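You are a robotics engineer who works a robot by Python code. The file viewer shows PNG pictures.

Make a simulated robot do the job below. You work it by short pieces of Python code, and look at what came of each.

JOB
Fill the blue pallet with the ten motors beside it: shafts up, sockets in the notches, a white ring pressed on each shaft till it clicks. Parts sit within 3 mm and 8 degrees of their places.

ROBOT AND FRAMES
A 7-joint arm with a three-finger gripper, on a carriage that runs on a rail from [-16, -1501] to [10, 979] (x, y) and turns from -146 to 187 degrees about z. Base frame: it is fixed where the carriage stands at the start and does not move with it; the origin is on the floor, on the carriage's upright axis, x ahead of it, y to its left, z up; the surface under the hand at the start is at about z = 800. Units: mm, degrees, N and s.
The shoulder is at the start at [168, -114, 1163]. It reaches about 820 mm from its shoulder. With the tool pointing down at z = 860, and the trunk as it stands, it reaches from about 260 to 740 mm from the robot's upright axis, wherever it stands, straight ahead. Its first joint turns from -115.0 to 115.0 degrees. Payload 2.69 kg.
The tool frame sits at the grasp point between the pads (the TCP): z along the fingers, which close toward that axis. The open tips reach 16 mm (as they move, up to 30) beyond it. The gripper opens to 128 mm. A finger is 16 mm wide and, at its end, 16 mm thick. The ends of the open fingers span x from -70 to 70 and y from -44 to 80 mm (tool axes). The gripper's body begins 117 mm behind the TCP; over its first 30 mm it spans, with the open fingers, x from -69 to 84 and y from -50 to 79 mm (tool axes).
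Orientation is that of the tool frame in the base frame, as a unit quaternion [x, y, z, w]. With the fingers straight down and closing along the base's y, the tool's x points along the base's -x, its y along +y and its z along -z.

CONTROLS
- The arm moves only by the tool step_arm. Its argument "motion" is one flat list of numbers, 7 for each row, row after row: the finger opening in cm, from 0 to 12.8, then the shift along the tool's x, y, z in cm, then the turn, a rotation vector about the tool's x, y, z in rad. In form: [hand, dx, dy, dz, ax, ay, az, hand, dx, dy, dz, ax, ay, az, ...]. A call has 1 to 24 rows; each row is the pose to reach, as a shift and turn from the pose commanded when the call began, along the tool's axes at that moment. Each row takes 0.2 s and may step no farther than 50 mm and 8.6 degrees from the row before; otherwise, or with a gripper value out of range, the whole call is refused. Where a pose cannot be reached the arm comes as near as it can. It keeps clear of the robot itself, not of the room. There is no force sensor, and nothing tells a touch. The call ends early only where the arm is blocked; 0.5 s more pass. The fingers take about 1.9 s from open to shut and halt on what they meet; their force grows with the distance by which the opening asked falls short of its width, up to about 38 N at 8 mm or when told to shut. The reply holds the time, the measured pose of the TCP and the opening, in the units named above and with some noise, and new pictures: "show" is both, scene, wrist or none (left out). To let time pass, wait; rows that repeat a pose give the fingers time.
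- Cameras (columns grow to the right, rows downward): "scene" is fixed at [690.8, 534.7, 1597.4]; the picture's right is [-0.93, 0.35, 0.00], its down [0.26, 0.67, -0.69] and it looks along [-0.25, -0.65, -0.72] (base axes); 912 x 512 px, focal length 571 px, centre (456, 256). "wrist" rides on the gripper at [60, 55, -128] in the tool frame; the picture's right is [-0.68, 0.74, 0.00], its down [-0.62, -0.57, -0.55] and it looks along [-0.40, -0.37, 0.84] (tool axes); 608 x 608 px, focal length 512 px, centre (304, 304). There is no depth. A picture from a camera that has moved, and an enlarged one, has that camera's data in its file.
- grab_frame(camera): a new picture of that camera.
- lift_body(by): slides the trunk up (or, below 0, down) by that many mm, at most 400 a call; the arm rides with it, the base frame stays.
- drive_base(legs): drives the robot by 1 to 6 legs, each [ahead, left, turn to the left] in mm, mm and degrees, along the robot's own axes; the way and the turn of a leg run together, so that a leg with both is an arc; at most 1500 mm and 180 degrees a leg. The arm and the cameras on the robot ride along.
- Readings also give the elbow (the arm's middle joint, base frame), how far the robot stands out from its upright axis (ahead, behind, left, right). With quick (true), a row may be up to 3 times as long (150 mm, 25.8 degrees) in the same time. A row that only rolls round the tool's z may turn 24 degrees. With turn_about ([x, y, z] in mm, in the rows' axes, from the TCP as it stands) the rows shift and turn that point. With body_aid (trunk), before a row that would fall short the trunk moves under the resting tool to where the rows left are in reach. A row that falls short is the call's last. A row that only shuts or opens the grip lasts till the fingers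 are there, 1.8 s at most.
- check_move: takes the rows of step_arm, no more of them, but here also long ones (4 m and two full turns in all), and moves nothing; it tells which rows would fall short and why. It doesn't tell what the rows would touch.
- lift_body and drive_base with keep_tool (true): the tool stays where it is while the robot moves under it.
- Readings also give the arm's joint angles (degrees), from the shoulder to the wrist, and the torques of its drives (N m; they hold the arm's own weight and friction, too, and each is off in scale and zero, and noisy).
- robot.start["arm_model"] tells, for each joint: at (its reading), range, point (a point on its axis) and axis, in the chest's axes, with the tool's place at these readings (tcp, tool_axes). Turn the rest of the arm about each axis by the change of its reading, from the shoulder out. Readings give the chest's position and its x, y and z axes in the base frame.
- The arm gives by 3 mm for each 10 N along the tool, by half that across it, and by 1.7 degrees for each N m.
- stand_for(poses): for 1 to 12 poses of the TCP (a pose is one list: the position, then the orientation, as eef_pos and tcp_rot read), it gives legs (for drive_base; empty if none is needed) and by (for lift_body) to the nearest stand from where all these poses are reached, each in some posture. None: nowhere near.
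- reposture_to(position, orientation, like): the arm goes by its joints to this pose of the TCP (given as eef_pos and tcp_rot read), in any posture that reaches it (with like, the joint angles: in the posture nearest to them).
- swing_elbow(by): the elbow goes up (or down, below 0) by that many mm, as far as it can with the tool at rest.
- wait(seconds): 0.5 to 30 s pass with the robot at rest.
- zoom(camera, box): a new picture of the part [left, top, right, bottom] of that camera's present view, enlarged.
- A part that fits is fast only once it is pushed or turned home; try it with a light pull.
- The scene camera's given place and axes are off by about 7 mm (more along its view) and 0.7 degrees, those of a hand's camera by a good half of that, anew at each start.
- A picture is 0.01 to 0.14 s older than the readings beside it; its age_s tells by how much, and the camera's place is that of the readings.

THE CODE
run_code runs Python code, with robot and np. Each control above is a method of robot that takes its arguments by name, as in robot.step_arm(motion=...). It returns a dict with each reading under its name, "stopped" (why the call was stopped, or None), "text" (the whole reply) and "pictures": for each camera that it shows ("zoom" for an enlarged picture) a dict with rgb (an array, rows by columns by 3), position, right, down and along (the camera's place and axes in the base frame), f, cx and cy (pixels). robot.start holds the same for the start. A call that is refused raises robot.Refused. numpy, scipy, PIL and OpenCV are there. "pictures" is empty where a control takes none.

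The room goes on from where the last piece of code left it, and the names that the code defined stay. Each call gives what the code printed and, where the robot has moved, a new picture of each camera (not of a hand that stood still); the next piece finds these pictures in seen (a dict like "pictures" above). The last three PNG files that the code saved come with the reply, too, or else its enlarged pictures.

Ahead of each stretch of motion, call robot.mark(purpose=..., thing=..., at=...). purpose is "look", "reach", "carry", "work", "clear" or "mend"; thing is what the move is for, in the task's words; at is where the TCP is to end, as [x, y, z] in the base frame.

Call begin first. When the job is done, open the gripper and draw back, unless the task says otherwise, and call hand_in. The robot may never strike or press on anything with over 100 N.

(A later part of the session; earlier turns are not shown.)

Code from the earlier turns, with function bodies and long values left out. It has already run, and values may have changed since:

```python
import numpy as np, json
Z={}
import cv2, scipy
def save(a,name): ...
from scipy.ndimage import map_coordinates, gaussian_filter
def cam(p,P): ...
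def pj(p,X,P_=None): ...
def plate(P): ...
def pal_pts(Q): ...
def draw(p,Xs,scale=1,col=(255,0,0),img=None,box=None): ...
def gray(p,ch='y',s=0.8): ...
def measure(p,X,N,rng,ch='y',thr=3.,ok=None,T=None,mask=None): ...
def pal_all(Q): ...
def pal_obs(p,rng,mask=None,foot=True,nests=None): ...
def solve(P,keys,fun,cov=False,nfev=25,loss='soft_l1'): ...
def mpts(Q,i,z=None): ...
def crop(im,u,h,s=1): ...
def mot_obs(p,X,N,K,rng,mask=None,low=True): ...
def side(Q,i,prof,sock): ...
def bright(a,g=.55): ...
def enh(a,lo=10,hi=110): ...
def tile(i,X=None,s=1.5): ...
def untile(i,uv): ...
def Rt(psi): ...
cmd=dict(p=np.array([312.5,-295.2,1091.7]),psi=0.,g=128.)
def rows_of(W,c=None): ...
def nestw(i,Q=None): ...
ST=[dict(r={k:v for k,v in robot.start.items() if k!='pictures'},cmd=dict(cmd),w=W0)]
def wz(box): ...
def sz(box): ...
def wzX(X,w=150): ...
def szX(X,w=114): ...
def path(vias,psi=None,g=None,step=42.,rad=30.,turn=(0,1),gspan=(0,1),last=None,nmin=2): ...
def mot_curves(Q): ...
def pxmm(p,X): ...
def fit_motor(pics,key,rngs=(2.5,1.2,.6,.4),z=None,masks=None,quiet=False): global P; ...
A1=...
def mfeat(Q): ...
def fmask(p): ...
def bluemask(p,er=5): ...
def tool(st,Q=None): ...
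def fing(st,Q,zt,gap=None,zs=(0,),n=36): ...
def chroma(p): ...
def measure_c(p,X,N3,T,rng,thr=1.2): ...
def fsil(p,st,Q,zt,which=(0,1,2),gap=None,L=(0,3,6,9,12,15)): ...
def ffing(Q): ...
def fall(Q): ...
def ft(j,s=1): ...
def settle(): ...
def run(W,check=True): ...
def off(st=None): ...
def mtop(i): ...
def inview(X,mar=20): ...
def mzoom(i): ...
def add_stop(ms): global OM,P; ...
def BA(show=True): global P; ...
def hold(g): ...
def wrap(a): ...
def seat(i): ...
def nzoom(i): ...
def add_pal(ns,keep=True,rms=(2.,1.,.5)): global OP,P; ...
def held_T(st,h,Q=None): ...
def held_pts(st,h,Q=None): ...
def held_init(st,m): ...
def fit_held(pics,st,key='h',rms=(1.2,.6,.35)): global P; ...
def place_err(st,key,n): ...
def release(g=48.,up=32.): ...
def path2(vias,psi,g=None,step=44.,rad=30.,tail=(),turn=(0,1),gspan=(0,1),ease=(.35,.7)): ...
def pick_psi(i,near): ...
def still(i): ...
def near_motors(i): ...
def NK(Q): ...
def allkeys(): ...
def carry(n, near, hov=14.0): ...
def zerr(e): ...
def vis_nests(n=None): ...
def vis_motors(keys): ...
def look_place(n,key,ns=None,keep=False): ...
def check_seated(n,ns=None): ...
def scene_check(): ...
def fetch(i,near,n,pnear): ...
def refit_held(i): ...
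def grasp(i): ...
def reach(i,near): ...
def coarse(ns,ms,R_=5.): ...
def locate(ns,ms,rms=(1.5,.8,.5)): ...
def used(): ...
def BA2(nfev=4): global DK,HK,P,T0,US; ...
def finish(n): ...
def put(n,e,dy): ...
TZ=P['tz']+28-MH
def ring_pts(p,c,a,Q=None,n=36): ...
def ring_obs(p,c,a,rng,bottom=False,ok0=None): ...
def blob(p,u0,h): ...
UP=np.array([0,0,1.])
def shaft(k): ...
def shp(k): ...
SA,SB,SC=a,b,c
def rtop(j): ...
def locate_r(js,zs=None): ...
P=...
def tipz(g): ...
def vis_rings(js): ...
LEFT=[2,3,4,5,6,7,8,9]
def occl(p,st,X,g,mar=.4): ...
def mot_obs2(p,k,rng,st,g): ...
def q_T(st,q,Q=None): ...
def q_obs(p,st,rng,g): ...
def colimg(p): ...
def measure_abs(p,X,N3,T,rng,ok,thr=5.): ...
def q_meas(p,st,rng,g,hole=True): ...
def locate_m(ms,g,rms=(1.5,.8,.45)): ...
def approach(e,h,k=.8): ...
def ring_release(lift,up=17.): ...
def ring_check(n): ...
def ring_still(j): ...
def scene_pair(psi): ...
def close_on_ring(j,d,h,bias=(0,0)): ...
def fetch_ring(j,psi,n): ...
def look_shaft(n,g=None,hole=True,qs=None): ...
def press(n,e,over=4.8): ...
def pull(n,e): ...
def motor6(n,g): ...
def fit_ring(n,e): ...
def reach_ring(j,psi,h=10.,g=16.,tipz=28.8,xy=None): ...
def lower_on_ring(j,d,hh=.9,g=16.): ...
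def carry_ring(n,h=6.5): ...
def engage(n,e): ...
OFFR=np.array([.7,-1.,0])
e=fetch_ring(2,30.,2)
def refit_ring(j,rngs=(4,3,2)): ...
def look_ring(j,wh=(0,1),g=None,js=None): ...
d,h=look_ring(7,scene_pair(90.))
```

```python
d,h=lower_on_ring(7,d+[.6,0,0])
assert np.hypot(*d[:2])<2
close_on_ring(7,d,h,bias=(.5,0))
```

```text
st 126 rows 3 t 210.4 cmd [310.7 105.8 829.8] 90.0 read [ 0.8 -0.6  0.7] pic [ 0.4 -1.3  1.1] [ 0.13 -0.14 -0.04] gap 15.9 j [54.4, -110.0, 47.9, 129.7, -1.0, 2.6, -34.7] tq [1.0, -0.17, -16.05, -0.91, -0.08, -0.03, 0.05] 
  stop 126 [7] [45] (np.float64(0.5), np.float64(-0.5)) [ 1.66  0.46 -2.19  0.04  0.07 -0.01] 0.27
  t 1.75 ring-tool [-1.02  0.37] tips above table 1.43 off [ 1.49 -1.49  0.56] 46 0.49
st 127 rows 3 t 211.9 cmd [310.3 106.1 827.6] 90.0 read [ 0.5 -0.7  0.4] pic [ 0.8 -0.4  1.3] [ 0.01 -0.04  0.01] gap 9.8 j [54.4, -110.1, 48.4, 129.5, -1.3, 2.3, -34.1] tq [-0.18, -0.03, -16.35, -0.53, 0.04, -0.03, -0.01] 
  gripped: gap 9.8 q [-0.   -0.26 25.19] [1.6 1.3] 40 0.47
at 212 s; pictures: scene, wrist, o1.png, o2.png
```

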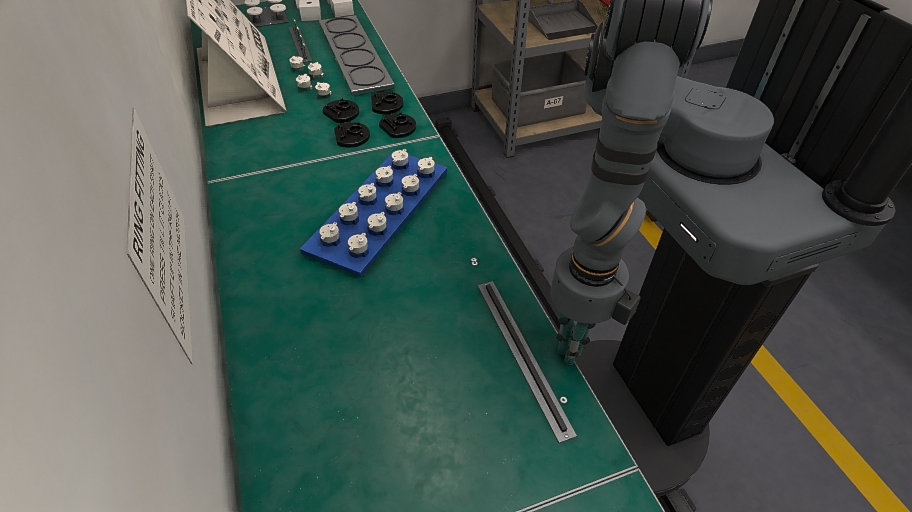

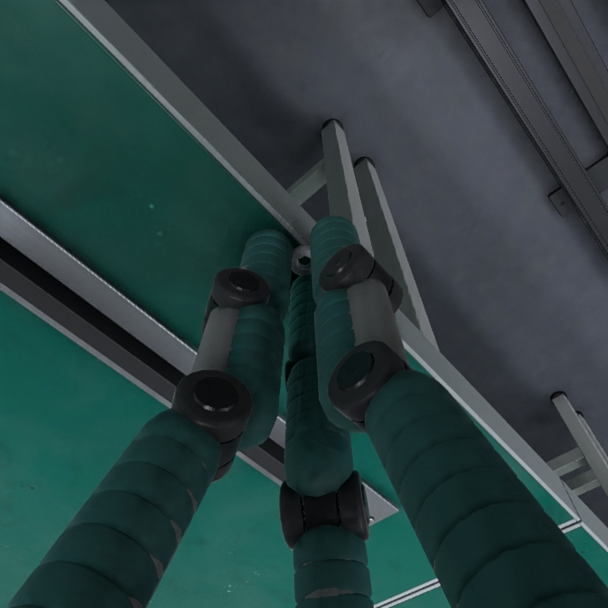

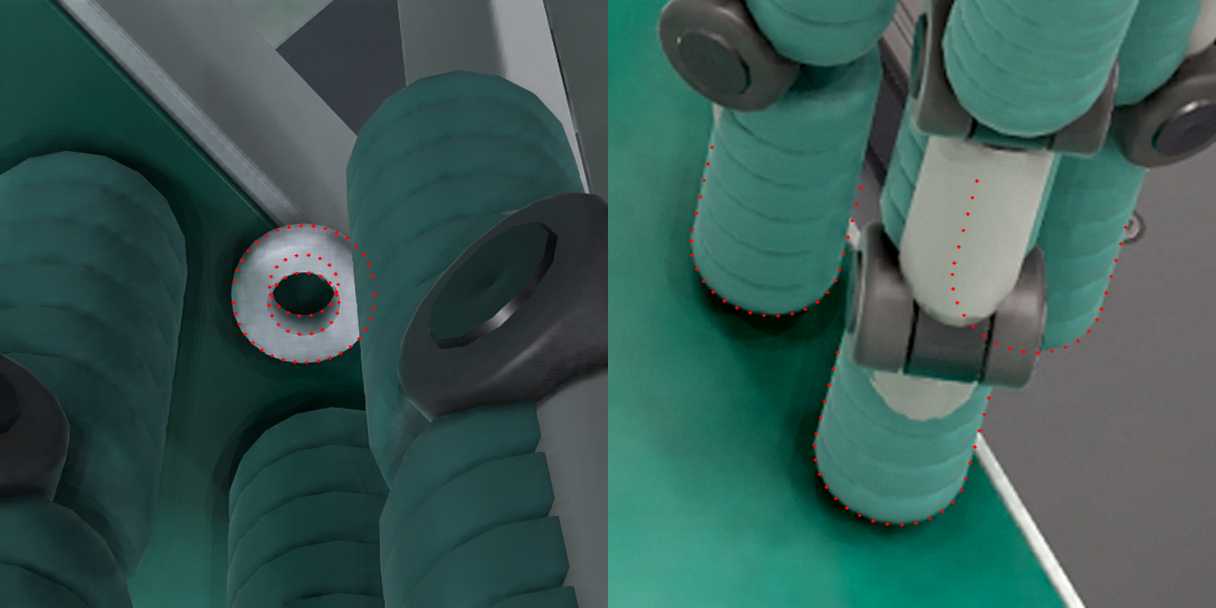

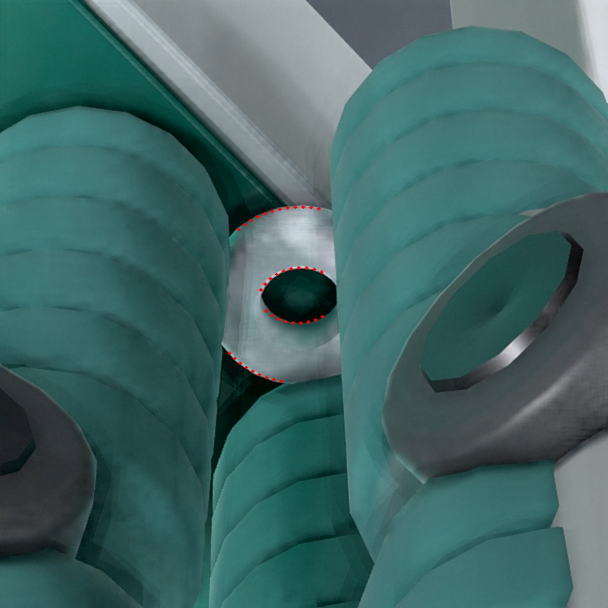

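```python
ZAB=szX(np.array([378.5,-141,803]),60)
carry_ring(6);e=look_shaft(6);fit_ring(6,e)
```

```text
st 128 rows 16 t 215.6 cmd [ 425.7 -354.9  887.5] 43.5 read [0.6 0.6 2.1] pic [-0.8  0.7  2.5] [ 0.02  0.12 -0.24] gap 9.8 j [78.3, -47.3, 46.9, 100.2, -10.0, 38.2, -84.0] tq [0.95, -0.34, -19.58, -3.29, -0.01, -0.03, 0.05] 
  stop 128 [20, 21, 25] [61, 34, 84] [ 0.92 -0.19 -0.85  1.27  2.49 -0.2 ] 0.33
  q [ 0.06 -0.17 24.96] [1.7 0.1] [41, 41, 24, 41] med 0.42 motor moved [-0.03  0.06] SHAFT-RING [ 0.54 -0.42 -8.52] off [0.33 0.25 1.79]
st 129 rows 2 t 216.4 cmd [ 426.  -355.1  882.6] 43.5 read [ 0.1 -0.7  1.5] pic [ 0.5 -0.3  1.9] [-0.08  0.08 -0.12] gap 9.8 j [78.2, -47.2, 47.9, 99.9, -9.8, 37.4, -83.8] tq [0.44, -0.06, -18.84, -3.69, -0.05, 0.09, 0.02] 
  stop 129 [20, 21, 25] [59, 34, 84] [ 0.23  0.74 -1.02  1.49  1.84 -1.76] 0.3
  q [ 0.04 -0.16 24.96] [1.6 0. ] [41, 42, 23, 37] med 0.48 motor moved [ 0.01 -0.01] SHAFT-RING [-0.4  -0.22 -2.85] off [0.92 0.23 1.05]
st 130 rows 2 t 217.2 cmd [ 425.6 -355.2  879.7] 43.5 read [ 1.  -1.2 -0.2] pic [ 0.8 -0.3  0.3] [ 0.05  0.17 -0.27] gap 9.8 j [78.2, -47.1, 48.5, 99.8, -9.6, 36.9, -83.7] tq [0.43, -0.43, -19.8, -3.19, -0.07, -0.05, 0.05] 
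  stop 130 [20, 21, 25] [59, 34, 84] [ 0.08  0.19 -0.63  1.78  1.76  0.27] 0.3
  q [ 0.04 -0.16 25.  ] [1.7 0.1] [21, 19, 23, 32] med 0.41 motor moved [-0.04 -0.32] SHAFT-RING [-0.29 -0.04  1.35] off [ 1.16 -0.26 -0.21]
st 131 rows 3 t 217.9 cmd [ 425.3 -355.2  873.1] 43.5 read [ 1.2 -0.4  4.7] pic [ 2.2 -0.9  6.1] [-0.13 -0.05 -0.19] gap 9.6 j [78.2, -47.1, 49.0, 99.7, -9.5, 36.3, -83.5] tq [-0.81, -0.82, -13.81, -1.88, 0.1, -0.24, 0.04] 
  stop 131 [20, 21, 25] [57, 33, 84] [-1.1   0.63 -1.63  0.58  1.95 -1.34] 0.31
  q [ 0.06 -0.27 25.14] [1.8 0.1] [20, 11, 22, 33] med 0.37 motor moved [ 0.07 -0.07] SHAFT-RING [-0.12  0.27  3.11] off [ 1.19 -0.53  4.79]
st 132 rows 2 t 218.6 cmd [ 425.3 -355.2  880.5] 43.5 read [ 0.5  0.  -0.5] pic [ 1.2 -0.2  0.4] [ 0.01  0.03 -0.18] gap 9.6 j [78.1, -47.0, 48.4, 99.9, -9.6, 36.8, -83.8] tq [0.17, -0.01, -19.49, -3.35, -0.05, 0.08, -0.01] 
  stop 132 [20, 21, 25] [59, 34, 84] [-0.22 -0.01 -1.06  0.55  2.25 -0.51] 0.29
  motor 6 shift [-0.09 -0.11  1.58] rot [ 0.52 -0.07  0.09] tip shift [-0.11 -0.19  1.63] [30, 39] 0.31 off [ 1.06 -0.53 -0.74]
  PULL: hand rose 1.86 tip rose 1.63 ring top - tip [ 0.06  0.01 -0.09]
st 133 rows 4 t 220.1 cmd [ 425.3 -355.2  894.6] 43.5 read [ 1.5 -0.8  0.2] pic [ 2.3 -0.5  0.2] [-0.06  0.07 -0.21] gap 16.1 j [77.7, -46.6, 46.3, 100.1, -10.2, 39.1, -84.4] tq [0.29, -0.09, -19.59, -3.26, -0.05, 0.1, 0.01] 
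  stop 133 [20, 25] [63, 82] [-0.41  0.95 -0.98  1.16  2.85 -0.31] 0.31
  motor 6 shift [-0.19 -0.08 -0.25] rot [-0.02  0.09 -0.5 ] tip shift [-0.12 -0.03 -0.24] [42, 68] 0.33 off [ 2.02  0.07 -0.79]
RING 6 top - tip [-0.04 -0.    0.09] [97, 105] 0.68
at 220 s; pictures: scene, wrist, o1.png, o2.png, o3.png
```

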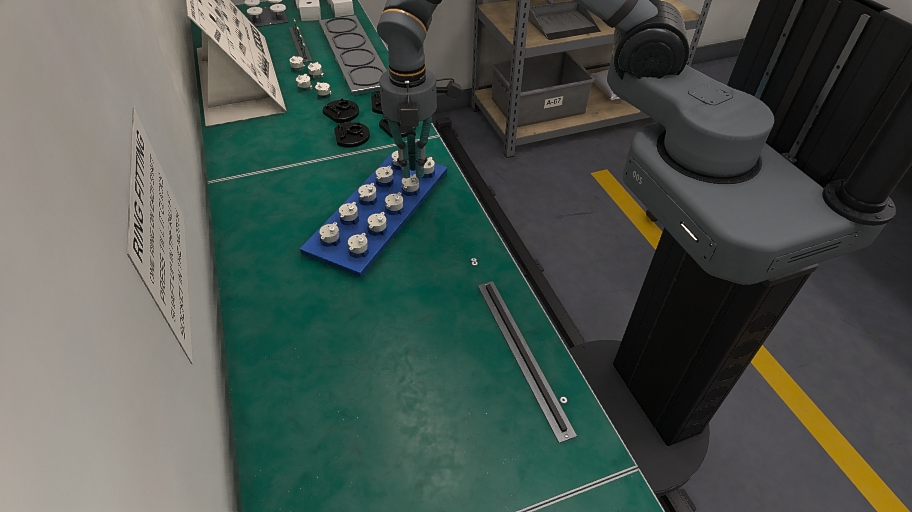

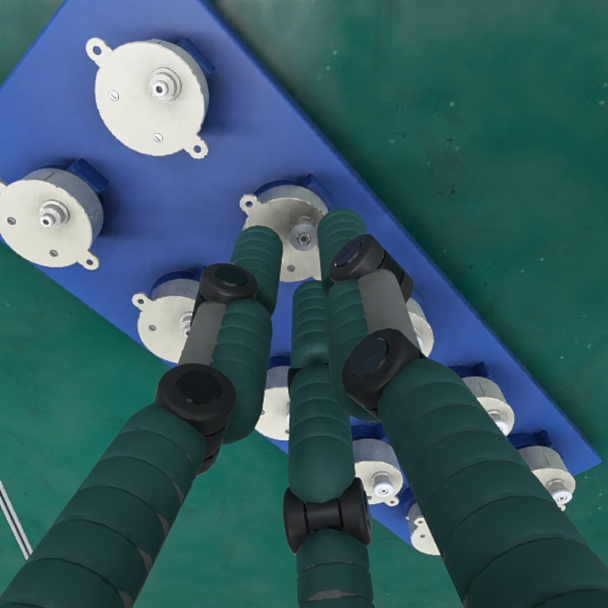

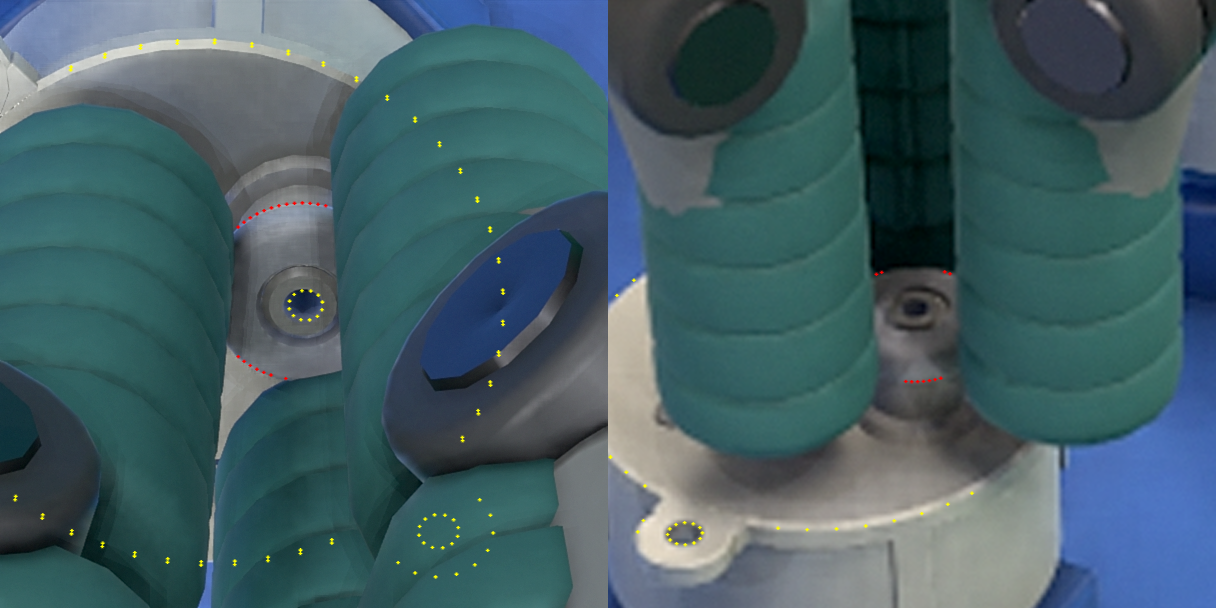

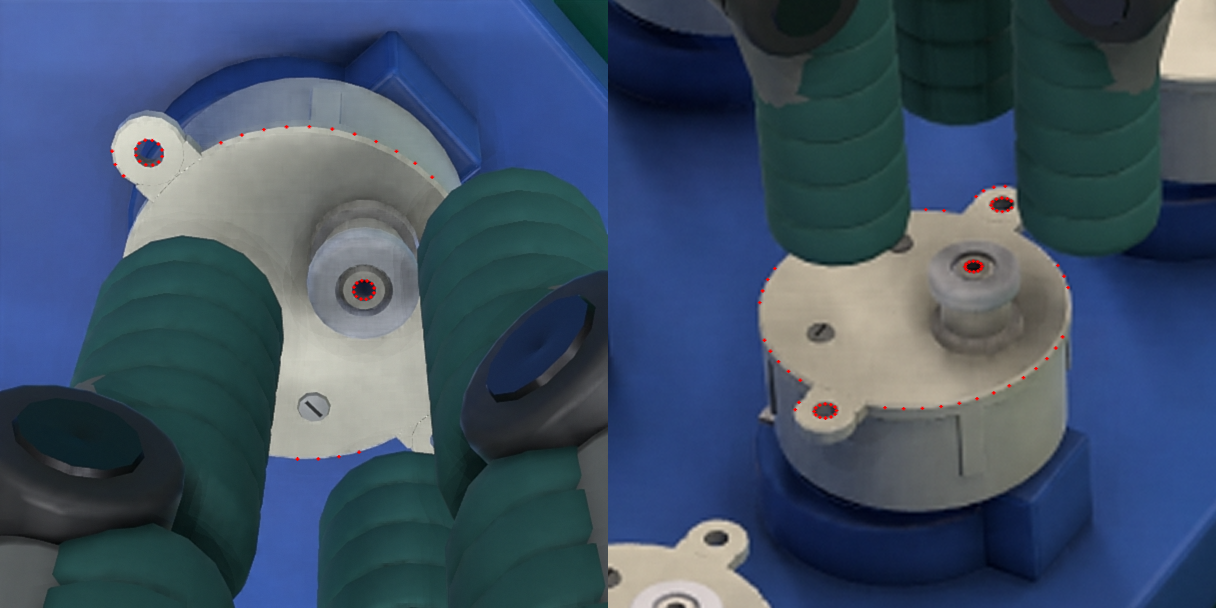

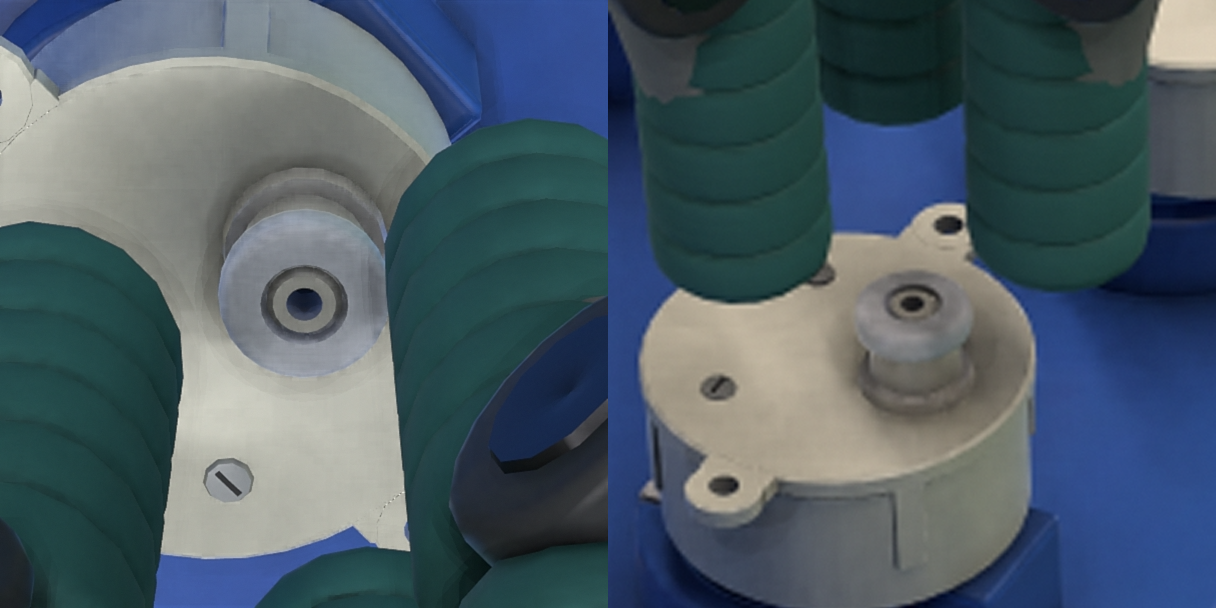

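```python
P.update(k_x0=365.2,k_x1=394.3,k_s=.0116,k_h=1.3)
def kline(Q,side,z,y0,y1,n=30):
    y=np.linspace(y0,y1,n);x=Q['k_x%d'%side]+Q['k_s']*(y+86);return np.stack([x,y,0*y+TZ+z],-1),np.tile([2.*side-1,0,0],(n,1))
SK=szX(np.array([380,-40,801]),114)
views=[(ST[68]['w'],-80,60),(ST[69]['w'],-80,60),(ST[79]['w'],-40,120),(ST[89]['w'],110,228),(ST[88]['w'],110,228),(SK,-80,20),(SA,160,228)]
O=[]
for p,y0,y1 in views:
    for side in (0,1):
        X,N=kline(P,side,1.3,y0,y1);V=cam(p,P)[1]-X;far=((V*N).sum(1)<0).all()
        i,u,n=measure(p,X,N,3 if p['cam']=='w' else 5,'r',8.)
        print(p.get('st'),side,'far' if far else 'near',len(i),np.median(((u-pj(p,X[i]))*n).sum(1)/pxmm(p,X[i])).round(2) if len(i) else None)
        if len(i): O.append((p,side,y0,y1,far,i,u,n))
def f(Q): return np.concatenate([((pj(p,kline(Q,s,Q['k_h'],y0,y1)[0][i],Q)-u)*n).sum(1)/pxmm(p,kline(Q,s,0,y0,y1)[0][i])/.1 for p,s,y0,y1,far,i,u,n in O])
Q,r,sd=solve(P,['k_x0','k_x1','k_s','k_h'],f,cov=True);print({k:(round(Q[k],3),round(sd[k],3)) for k in sd},np.median(abs(r.fun)))
P.update(Q)
a=sz([556,425,582,445]);save(a['rgb'],'o1')
save(cv2.resize(ST[89]['w']['rgb'][60:260,250:608],None,fx=4,fy=4,interpolation=cv2.INTER_CUBIC),'o2')
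# leaning ring
P['A']=np.r_[P['qA'],0,-.45]
def A_T(Q): return Q['A'][:3],np.array([Q['A'][3],Q['A'][4],1.])
for rm in (1.,.6,.3):
    O=[]
    for p in (ZAB,A1['r'],Z['h']):
        X,N,T,K=ring_pts(p,*A_T(P),P,72);O.append((p,pxmm(p,P['A'][:3])*.1)+measure_abs(p,X,N,T,max(2,rm*pxmm(p,P['A'][:3])),K<2))
    Q,r=solve(P,['A'],lambda Q:np.concatenate([((pj(p,ring_pts(p,*A_T(Q),Q,72)[0][i],Q)-u)*n).sum(1)/s for p,s,i,u,n in O]));P.update(Q)
print(P['A'],np.degrees(np.arctan(np.hypot(*P['A'][3:]))),np.median(abs(r.fun)),P['r1'])
save(np.hstack([crop(draw(p,np.vstack([ring_pts(p,*A_T(P),P,72)[0][:108],ring_pts(p,rtop(1),UP)[0][:54]]),s),pj(p,P['A'][:3]),int(300/s),s) for p,s in ((ZAB,3),(A1['r'],1.5))]),'o3')
```

```text
68 0 near 28 -0.6
68 1 far 24 0.78
69 0 near 27 -0.6
69 1 far 16 0.76
79 0 near 29 -0.59
79 1 far 15 0.79
89 0 near 29 -0.51
89 1 far 30 0.74
88 0 near 30 -0.54
88 1 far 30 0.74
None 0 far 30 0.25
None 1 near 30 -0.04
None 0 far 30 0.08
None 1 near 30 -0.16
{'k_x0': (365.541, 0.013), 'k_x1': (394.663, 0.014), 'k_s': (0.012, 0.0), 'k_h': (2.543, 0.022)} 0.3095069456641766
[ 378.02  -145.506  804.373   -0.056   -0.442] 24.02890914631794 0.4667902378104378 [ 379.109 -137.939]
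at 220 s; pictures: o1.png, o2.png, o3.png
```

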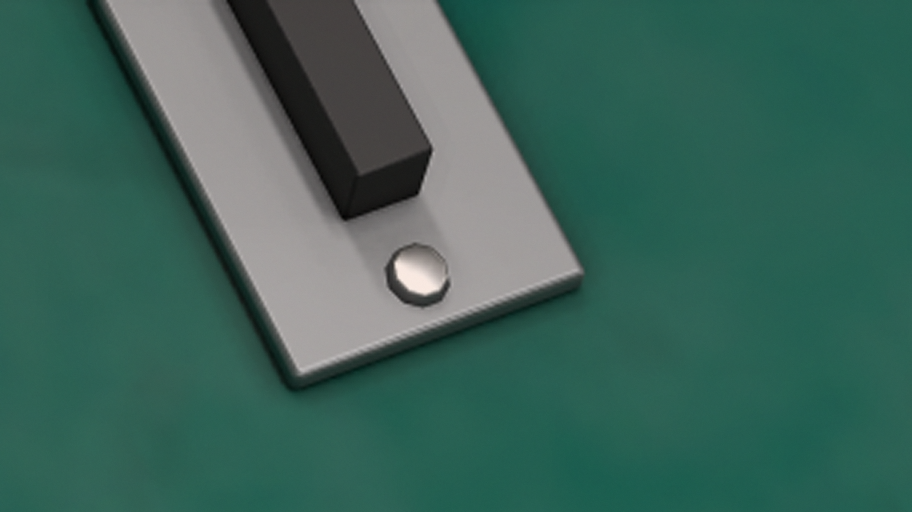

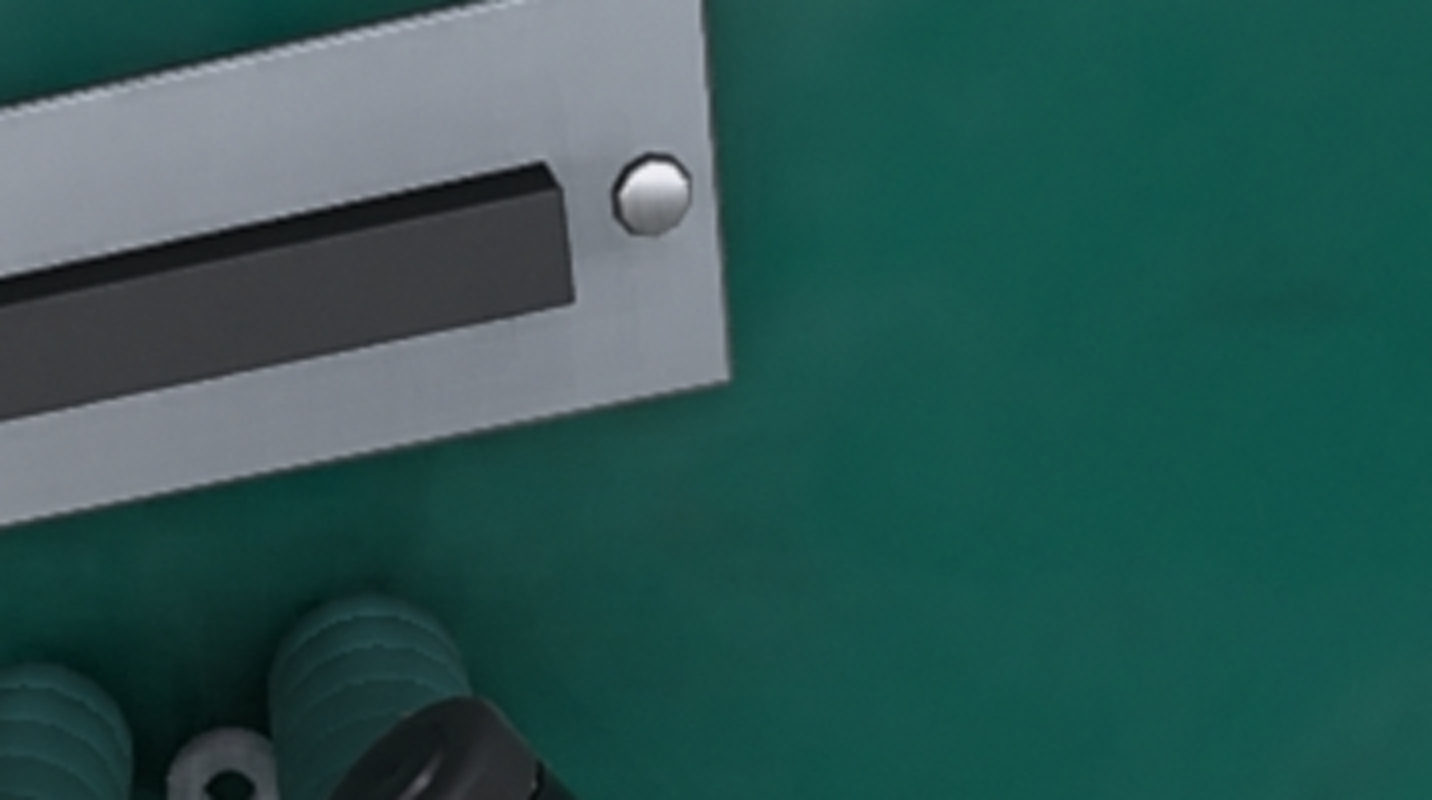

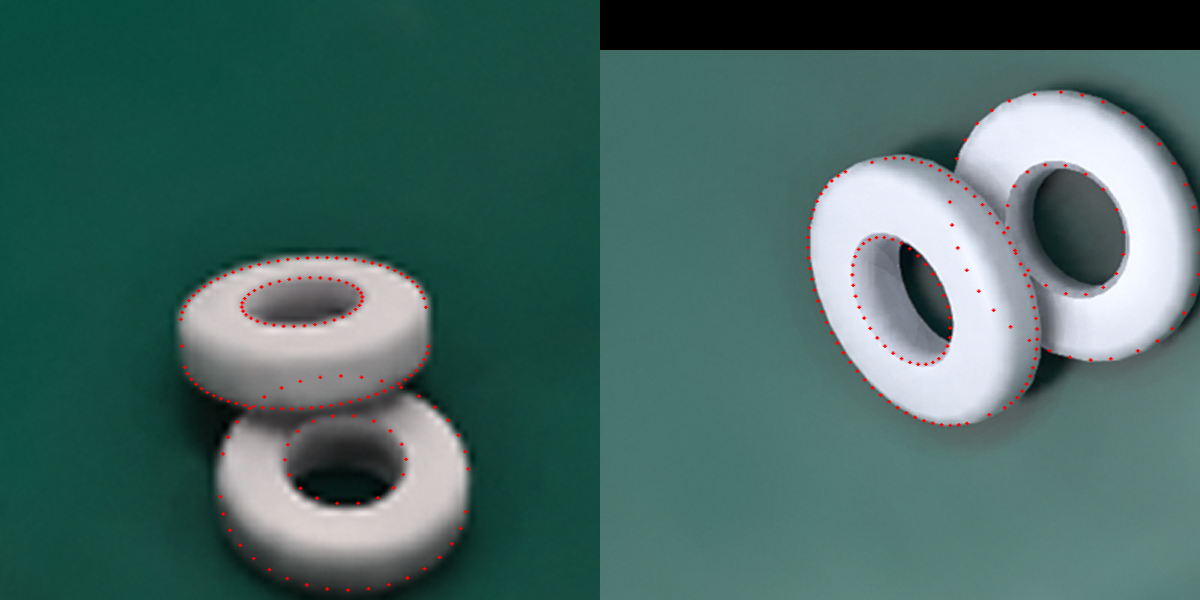

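```python
import inspect
print(cmd, LEFT)
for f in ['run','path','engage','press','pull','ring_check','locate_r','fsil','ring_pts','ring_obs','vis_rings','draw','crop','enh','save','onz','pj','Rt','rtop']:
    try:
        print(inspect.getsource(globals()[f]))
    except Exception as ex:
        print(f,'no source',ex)
a=szX(np.array([378,-140,803]),70);b=szX(np.array([362,174,803]),110)
save(a['rgb'],'o1');save(b['rgb'],'o2')
r=robot.grab_frame(camera='scene');save(r['pictures']['scene']['rgb'],'o3')
```

```text
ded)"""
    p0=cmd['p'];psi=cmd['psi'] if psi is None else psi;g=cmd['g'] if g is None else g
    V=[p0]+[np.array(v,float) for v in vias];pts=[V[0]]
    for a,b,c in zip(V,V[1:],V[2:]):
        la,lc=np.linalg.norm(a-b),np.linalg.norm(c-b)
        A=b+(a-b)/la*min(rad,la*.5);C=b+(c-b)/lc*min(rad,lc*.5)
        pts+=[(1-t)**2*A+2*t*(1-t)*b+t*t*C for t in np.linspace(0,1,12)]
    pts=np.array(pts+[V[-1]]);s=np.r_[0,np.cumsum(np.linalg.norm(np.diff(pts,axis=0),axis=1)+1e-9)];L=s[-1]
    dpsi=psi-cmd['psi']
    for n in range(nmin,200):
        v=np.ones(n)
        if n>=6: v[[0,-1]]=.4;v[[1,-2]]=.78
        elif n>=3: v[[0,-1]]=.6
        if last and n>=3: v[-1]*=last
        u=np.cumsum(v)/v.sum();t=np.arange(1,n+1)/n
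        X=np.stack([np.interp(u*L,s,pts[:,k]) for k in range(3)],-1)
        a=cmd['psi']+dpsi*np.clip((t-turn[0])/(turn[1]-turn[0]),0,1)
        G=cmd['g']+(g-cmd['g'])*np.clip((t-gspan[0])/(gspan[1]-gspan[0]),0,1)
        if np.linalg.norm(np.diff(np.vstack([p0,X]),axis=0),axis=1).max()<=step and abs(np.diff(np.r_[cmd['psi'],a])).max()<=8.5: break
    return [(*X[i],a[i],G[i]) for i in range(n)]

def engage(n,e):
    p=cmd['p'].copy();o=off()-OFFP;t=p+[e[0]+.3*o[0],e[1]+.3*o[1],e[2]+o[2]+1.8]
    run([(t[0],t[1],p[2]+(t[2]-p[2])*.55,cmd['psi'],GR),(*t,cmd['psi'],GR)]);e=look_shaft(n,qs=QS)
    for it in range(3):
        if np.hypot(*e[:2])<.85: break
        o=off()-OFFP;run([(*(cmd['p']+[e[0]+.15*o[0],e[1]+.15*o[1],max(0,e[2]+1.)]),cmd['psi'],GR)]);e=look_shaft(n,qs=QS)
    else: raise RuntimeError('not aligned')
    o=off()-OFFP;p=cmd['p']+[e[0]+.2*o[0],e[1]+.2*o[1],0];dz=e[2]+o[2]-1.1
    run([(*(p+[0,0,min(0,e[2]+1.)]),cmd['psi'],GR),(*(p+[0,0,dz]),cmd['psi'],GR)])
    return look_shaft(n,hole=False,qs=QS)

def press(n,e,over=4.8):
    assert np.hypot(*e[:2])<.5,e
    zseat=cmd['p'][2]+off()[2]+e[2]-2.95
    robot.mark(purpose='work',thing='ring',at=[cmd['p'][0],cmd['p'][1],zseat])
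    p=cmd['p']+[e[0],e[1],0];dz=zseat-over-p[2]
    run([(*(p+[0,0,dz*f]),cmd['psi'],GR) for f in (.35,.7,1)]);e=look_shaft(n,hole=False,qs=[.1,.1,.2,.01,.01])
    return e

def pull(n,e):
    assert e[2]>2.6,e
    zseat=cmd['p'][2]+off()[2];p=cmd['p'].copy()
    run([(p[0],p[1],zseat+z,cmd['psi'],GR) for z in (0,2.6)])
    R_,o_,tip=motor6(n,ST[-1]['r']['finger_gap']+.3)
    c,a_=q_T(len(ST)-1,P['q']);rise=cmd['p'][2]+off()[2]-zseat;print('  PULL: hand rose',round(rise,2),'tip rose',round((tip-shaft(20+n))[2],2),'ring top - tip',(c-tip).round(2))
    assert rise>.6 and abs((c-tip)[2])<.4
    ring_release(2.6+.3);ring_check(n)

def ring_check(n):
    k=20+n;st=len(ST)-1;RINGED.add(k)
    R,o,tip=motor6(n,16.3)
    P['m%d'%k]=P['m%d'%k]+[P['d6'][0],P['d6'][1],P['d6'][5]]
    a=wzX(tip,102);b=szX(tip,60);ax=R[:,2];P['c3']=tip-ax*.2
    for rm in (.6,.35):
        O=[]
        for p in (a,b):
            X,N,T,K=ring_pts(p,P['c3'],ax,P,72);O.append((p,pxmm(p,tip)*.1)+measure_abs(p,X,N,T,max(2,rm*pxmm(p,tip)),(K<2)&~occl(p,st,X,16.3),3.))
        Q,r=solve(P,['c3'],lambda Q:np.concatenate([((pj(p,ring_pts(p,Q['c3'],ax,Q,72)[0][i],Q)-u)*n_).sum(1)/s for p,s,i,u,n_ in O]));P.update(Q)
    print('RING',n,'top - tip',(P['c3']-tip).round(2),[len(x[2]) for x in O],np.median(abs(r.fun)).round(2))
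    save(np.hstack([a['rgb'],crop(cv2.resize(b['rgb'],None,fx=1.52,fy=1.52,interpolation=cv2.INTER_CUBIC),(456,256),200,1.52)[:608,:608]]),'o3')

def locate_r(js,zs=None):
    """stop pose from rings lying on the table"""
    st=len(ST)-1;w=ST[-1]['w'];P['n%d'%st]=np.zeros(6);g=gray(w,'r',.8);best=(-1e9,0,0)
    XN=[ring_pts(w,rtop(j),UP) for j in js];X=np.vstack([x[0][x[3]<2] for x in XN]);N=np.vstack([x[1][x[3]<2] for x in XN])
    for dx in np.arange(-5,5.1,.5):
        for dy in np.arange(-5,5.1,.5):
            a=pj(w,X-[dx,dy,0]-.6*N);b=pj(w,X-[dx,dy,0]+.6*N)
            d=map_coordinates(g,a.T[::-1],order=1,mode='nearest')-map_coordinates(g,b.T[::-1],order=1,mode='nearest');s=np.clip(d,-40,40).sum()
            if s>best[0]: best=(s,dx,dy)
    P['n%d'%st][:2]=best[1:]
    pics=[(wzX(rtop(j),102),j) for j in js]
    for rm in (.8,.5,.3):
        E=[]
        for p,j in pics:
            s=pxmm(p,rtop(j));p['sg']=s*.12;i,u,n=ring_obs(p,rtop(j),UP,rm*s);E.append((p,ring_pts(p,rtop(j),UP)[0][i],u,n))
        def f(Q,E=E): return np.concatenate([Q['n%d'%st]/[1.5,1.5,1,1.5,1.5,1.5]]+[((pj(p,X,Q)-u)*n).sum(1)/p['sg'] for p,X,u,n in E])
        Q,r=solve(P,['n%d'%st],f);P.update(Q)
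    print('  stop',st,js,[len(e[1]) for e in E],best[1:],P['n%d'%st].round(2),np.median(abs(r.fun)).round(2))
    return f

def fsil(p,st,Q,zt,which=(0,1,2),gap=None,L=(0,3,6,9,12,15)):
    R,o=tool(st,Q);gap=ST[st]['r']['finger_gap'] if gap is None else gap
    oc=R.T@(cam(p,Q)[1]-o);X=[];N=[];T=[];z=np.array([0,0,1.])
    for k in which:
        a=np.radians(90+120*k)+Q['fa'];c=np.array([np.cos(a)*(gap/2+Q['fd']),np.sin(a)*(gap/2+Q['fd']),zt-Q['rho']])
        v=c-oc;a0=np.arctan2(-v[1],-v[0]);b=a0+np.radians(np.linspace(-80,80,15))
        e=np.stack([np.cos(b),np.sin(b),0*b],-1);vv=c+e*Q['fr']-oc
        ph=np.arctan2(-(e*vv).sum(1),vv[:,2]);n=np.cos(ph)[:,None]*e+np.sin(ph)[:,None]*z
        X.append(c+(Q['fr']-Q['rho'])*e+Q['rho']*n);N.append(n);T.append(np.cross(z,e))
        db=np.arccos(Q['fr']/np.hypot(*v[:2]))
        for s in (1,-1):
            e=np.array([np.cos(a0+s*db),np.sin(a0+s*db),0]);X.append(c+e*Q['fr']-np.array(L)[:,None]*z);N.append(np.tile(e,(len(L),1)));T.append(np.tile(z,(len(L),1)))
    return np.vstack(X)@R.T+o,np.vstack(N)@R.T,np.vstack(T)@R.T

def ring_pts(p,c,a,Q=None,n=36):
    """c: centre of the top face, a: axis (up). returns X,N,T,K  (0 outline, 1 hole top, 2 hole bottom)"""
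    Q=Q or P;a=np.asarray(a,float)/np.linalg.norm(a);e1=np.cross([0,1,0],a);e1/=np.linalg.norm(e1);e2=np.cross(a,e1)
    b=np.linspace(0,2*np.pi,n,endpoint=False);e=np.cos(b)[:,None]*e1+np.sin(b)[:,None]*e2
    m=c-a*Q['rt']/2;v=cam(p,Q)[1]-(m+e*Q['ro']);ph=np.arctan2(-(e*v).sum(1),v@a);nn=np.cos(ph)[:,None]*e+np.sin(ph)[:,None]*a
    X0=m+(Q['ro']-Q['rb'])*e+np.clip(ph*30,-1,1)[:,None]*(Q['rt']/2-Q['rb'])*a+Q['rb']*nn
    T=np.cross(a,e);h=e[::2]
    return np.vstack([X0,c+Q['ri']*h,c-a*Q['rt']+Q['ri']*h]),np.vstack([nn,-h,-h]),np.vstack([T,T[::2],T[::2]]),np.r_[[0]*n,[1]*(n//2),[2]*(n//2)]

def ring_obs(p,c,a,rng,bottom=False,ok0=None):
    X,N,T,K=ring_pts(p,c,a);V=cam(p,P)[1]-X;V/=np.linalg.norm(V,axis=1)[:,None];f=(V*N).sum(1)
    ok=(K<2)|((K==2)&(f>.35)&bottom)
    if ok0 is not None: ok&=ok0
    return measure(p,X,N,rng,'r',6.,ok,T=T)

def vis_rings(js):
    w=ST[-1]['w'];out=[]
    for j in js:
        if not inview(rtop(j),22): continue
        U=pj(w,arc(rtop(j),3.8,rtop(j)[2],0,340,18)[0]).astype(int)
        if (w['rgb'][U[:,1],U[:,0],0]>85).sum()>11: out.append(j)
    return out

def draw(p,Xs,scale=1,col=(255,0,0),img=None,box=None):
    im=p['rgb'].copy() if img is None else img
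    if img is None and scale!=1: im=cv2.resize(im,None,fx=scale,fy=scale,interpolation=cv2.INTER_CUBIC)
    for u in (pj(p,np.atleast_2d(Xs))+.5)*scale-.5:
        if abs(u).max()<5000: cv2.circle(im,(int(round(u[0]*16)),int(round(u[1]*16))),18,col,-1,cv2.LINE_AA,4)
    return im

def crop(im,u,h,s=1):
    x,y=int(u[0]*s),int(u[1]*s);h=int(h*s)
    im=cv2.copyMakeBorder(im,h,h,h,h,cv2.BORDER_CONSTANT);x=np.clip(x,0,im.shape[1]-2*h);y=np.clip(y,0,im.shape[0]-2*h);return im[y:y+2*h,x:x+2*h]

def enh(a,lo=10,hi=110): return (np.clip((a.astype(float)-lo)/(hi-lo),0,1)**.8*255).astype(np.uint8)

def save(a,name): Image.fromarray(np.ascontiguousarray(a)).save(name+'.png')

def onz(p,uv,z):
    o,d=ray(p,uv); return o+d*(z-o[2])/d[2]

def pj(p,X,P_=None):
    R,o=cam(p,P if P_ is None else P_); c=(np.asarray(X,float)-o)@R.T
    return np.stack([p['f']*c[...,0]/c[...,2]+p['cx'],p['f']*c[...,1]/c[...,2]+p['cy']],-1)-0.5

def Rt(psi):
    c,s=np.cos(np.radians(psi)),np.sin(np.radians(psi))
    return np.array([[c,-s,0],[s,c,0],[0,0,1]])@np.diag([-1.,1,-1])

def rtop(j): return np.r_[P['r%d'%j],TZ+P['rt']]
at 220 s; pictures: o1.png, o2.png, o3.png
```

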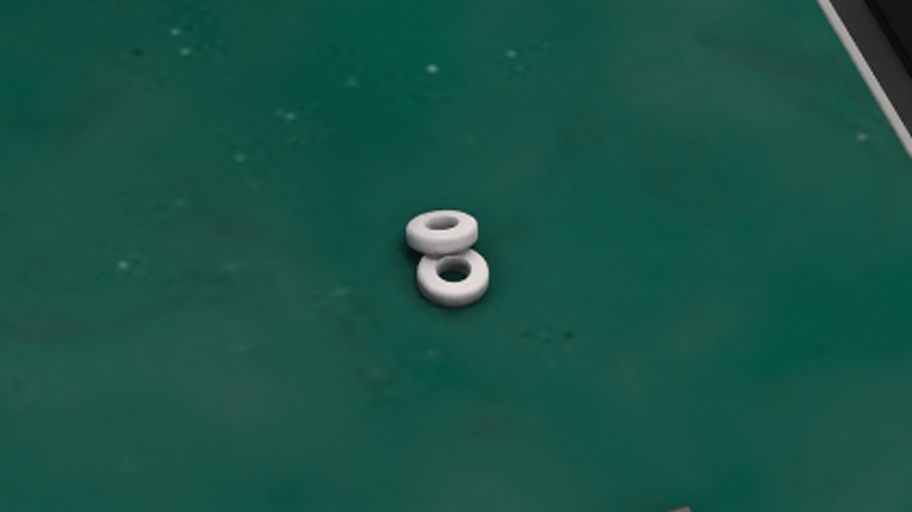

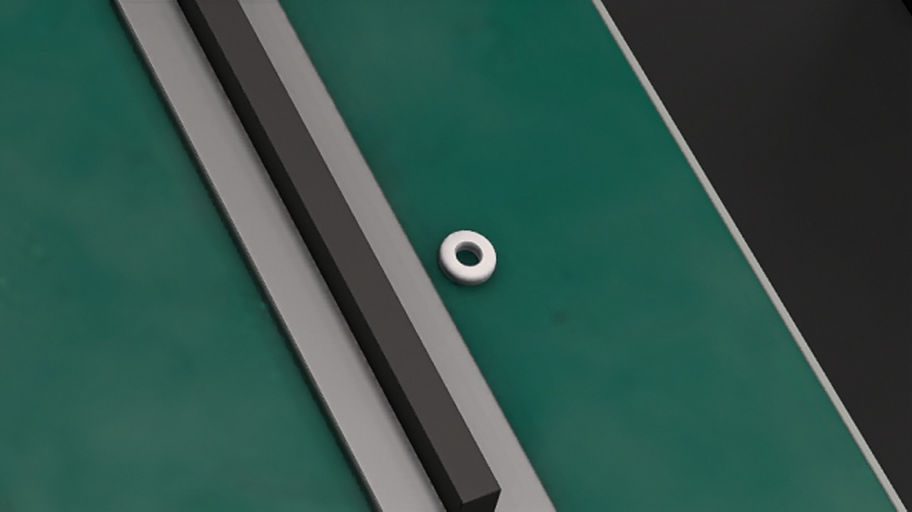

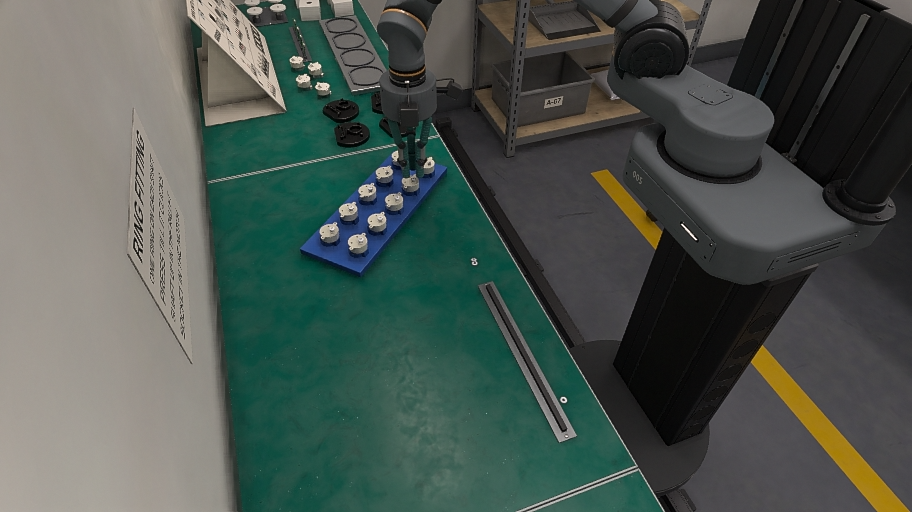

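```python
aA=np.r_[P['A'][3:],1.];aA/=np.linalg.norm(aA);cA=P['A'][:3].copy();mA=cA-aA*P['rt']/2
uA=np.array([np.cos(np.radians(81)),np.sin(np.radians(81))])
xy=mA[:2]-7.5*uA;print(mA,xy)
P['r0']=mA[:2].copy()
reach_ring(0,51.,h=9.,g=21.,tipz=tipz(21),xy=xy)
st=len(ST)-1
a=wzX(mA,130);b=szX(mA+[0,0,6],90)
X=np.vstack([ring_pts(a,cA,aA)[0],ring_pts(a,rtop(1),UP)[0]])
save(draw(a,X),'o1')
save(draw(b,np.vstack([fsil(b,st,P,tipz(21.3),(0,1,2),21.3)[0],ring_pts(b,cA,aA)[0]]),img=enh(b['rgb'],10,160)),'o2')
```

```text
[ 378.092 -144.942  803.097] [ 376.919 -152.35 ]
st 134 rows 9 t 222.3 cmd [ 376.2 -151.3  838.3] 51.0 read [ 2.6 -1.4  1.6] pic [ 2.3 -1.2  1.8] [-0.01  0.    0.03] gap 20.0 j [78.9, -79.1, 46.9, 128.4, -1.2, 5.4, -52.2] tq [1.11, -0.19, -16.34, -0.84, 0.04, 0.15, -0.01]
at 222 s; pictures: scene, wrist, o1.png, o2.png
```

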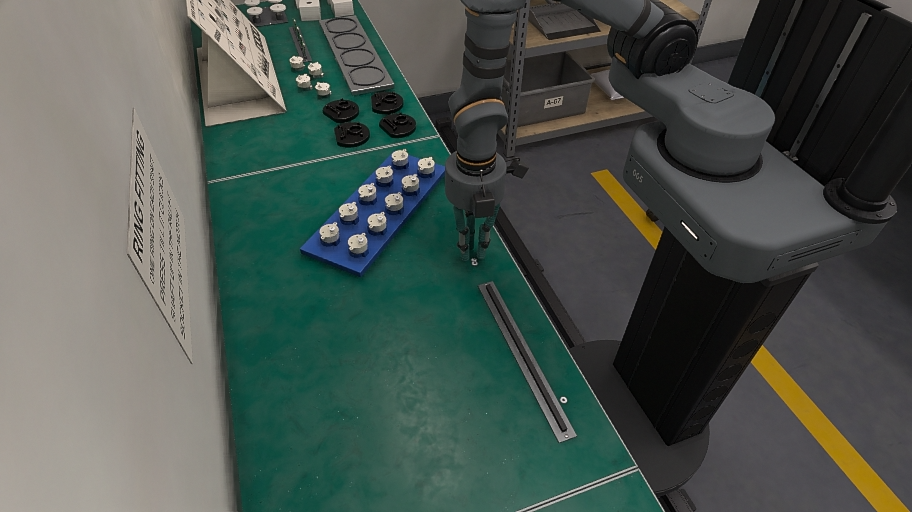

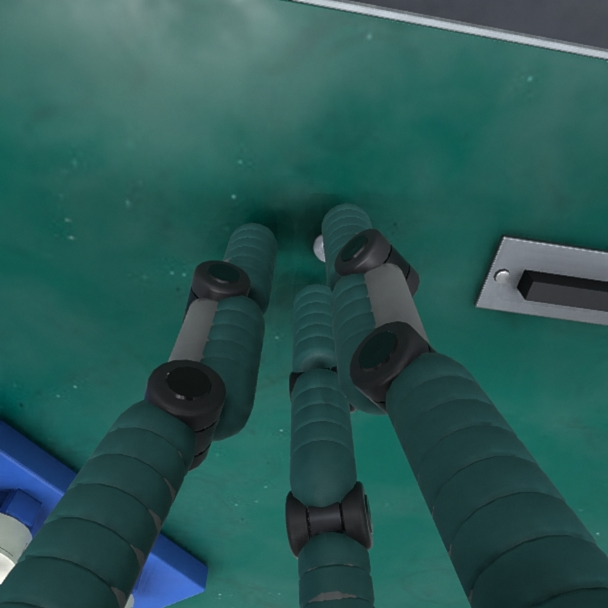

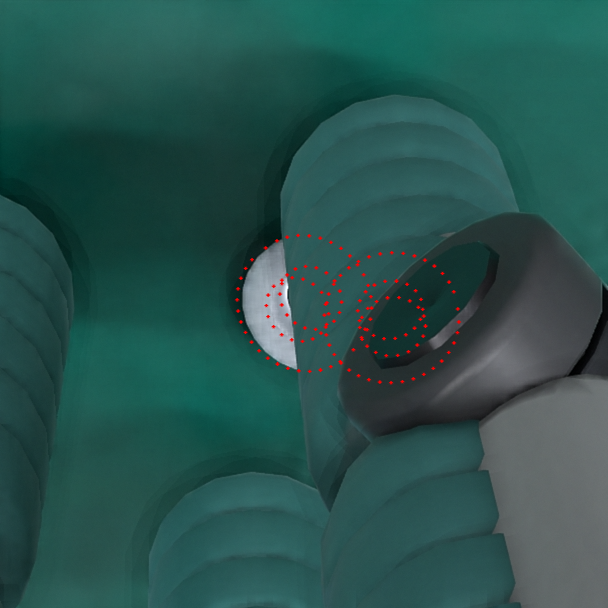

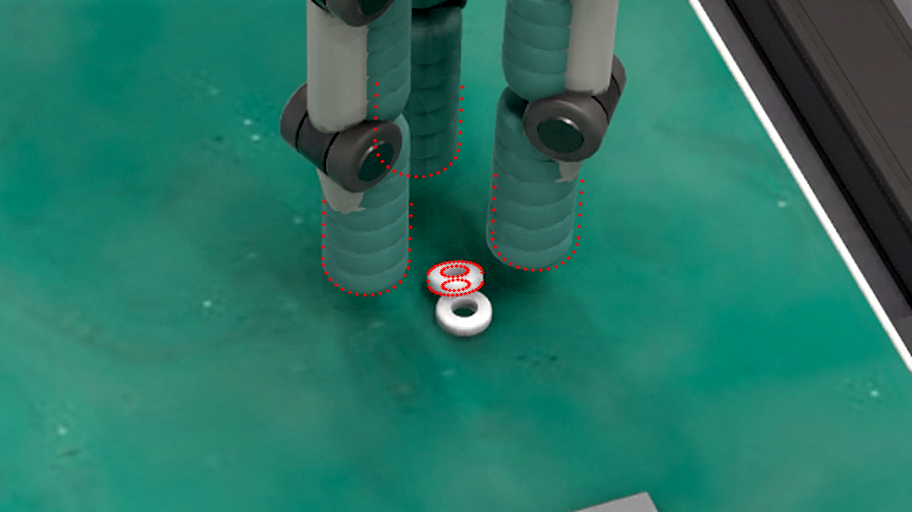

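```python
def loc_obj(objs,wh,g,c0,ts=np.arange(-2.5,2.6,.25)):
    """stop pose from rings (top centre, axis) partly hidden by the fingers, and the fingers in the scene picture"""
    st=len(ST)-1;key='n%d'%st;P[key]=np.zeros(6);a=wzX(c0,130);FS=szX(c0+[0,0,6],90);zt=tipz(g);s=pxmm(a,c0)
    for rm,rng in ((2.,6),(1.,4),(.5,3),(.35,2.5)):
        E=[]
        for c,ax in objs:
            X=ring_pts(a,c,ax)[0];i,u,n=ring_obs(a,c,ax,rm*s,ok0=~occl(a,st,X,g,.6));E.append((X[i],u,n))
        i,u,n=measure_c(FS,*fsil(FS,st,P,zt,wh,g,L=(0,3,6,9)),rng)
        def f(Q): return np.concatenate([Q[key]/[1.5,1.5,1,1.5,1.5,1.5]]+[((pj(a,X,Q)-u_)*n_).sum(1)/(s*.12) for X,u_,n_ in E if len(X)]+[((pj(FS,fsil(FS,st,Q,zt,wh,g,L=(0,3,6,9))[0][i],Q)-u)*n).sum(1)])
        Q,r=solve(P,[key],f);P.update(Q)
    R,o=tool(st);d=c0-o
    print('  ring-tool',d[:2].round(2),'tips above table',round(o[2]-zt-TZ,2),'off',off().round(2),[len(e[0]) for e in E],len(i),np.median(abs(r.fun)).round(2),P[key].round(2))
    save(np.hstack([draw(a,np.vstack([ring_pts(a,c,ax)[0] for c,ax in objs])),crop(draw(FS,fsil(FS,st,P,zt,(0,1,2),g)[0],1.52,img=cv2.resize(enh(FS['rgb'],10,140),None,fx=1.52,fy=1.52)),(456,256),200,1.52)[:608,:608]]),'o1')
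    return d,o[2]-zt-TZ
print(robot.grab_frame(camera='wrist').keys())
for g in (20.3,21.):
    d,h=loc_obj([(cA,aA)],scene_pair(51),g,mA)
print(d[:2]-7.5*uA)
```

```text
dict_keys(['stopped', 'text', 'taken', 'pictures'])
  ring-tool [-0.92  7.92] tips above table 10.26 off [ 2.8  -1.51  1.21] [13] 46 0.28 [ 0.49 -0.37 -0.54 -0.09 -0.21 -0.16]
  ring-tool [-0.77  7.92] tips above table 10.45 off [ 2.64 -1.52  1.45] [14] 39 0.4 [ 0.33 -0.39 -0.31  0.01 -0.31  0.22]
[-1.944  0.516]
at 222 s; pictures: o1.png
```

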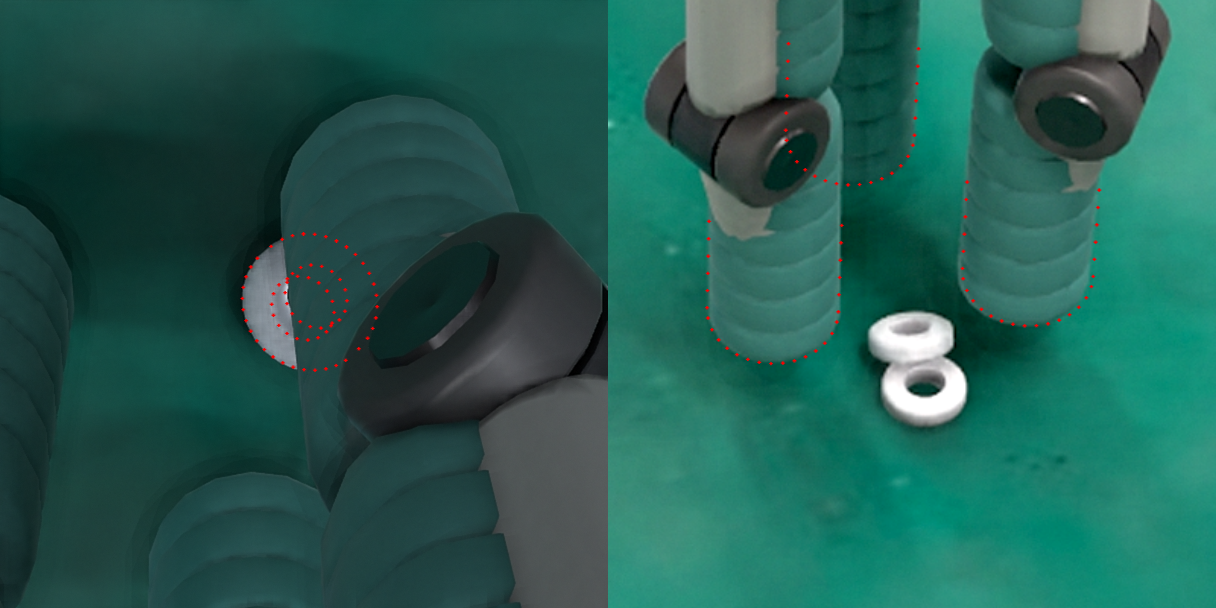

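```python
p=cmd['p'].copy();e=np.array([-2.0,.5]);o=off()-OFFR
t=np.array([p[0]+e[0]+.3*o[0],p[1]+e[1]+.3*o[1],TZ+tipz(21)+.4]);t2=t.copy();t2[2]=TZ+tipz(14.4)-.3
r=run([(t[0],t[1],p[2]+f*(t[2]-p[2]),51.,21.) for f in (.4,.8,1)]+[(*t2,51.,16.),(*t2,51.,10.5)])
a=wzX(mA,130);b=szX(mA+[0,0,6],70)
save(np.hstack([a['rgb'],crop(cv2.resize(enh(b['rgb'],10,200),None,fx=1.52,fy=1.52),(456,256),200,1.52)[:608,:608]]),'o1')
```

```text
st 135 rows 5 t 223.9 cmd [ 374.8 -151.   828.4] 51.0 read [ 1.7 -1.   0.3] pic [ 1.8 -0.9  1.1] [ 0.04  0.05 -0.04] gap 14.0 j [79.5, -80.0, 48.1, 128.2, -0.9, 4.4, -51.7] tq [0.12, 0.05, -15.74, -1.2, -0.08, 0.07, 0.04]
at 224 s; pictures: scene, wrist, o1.png
```

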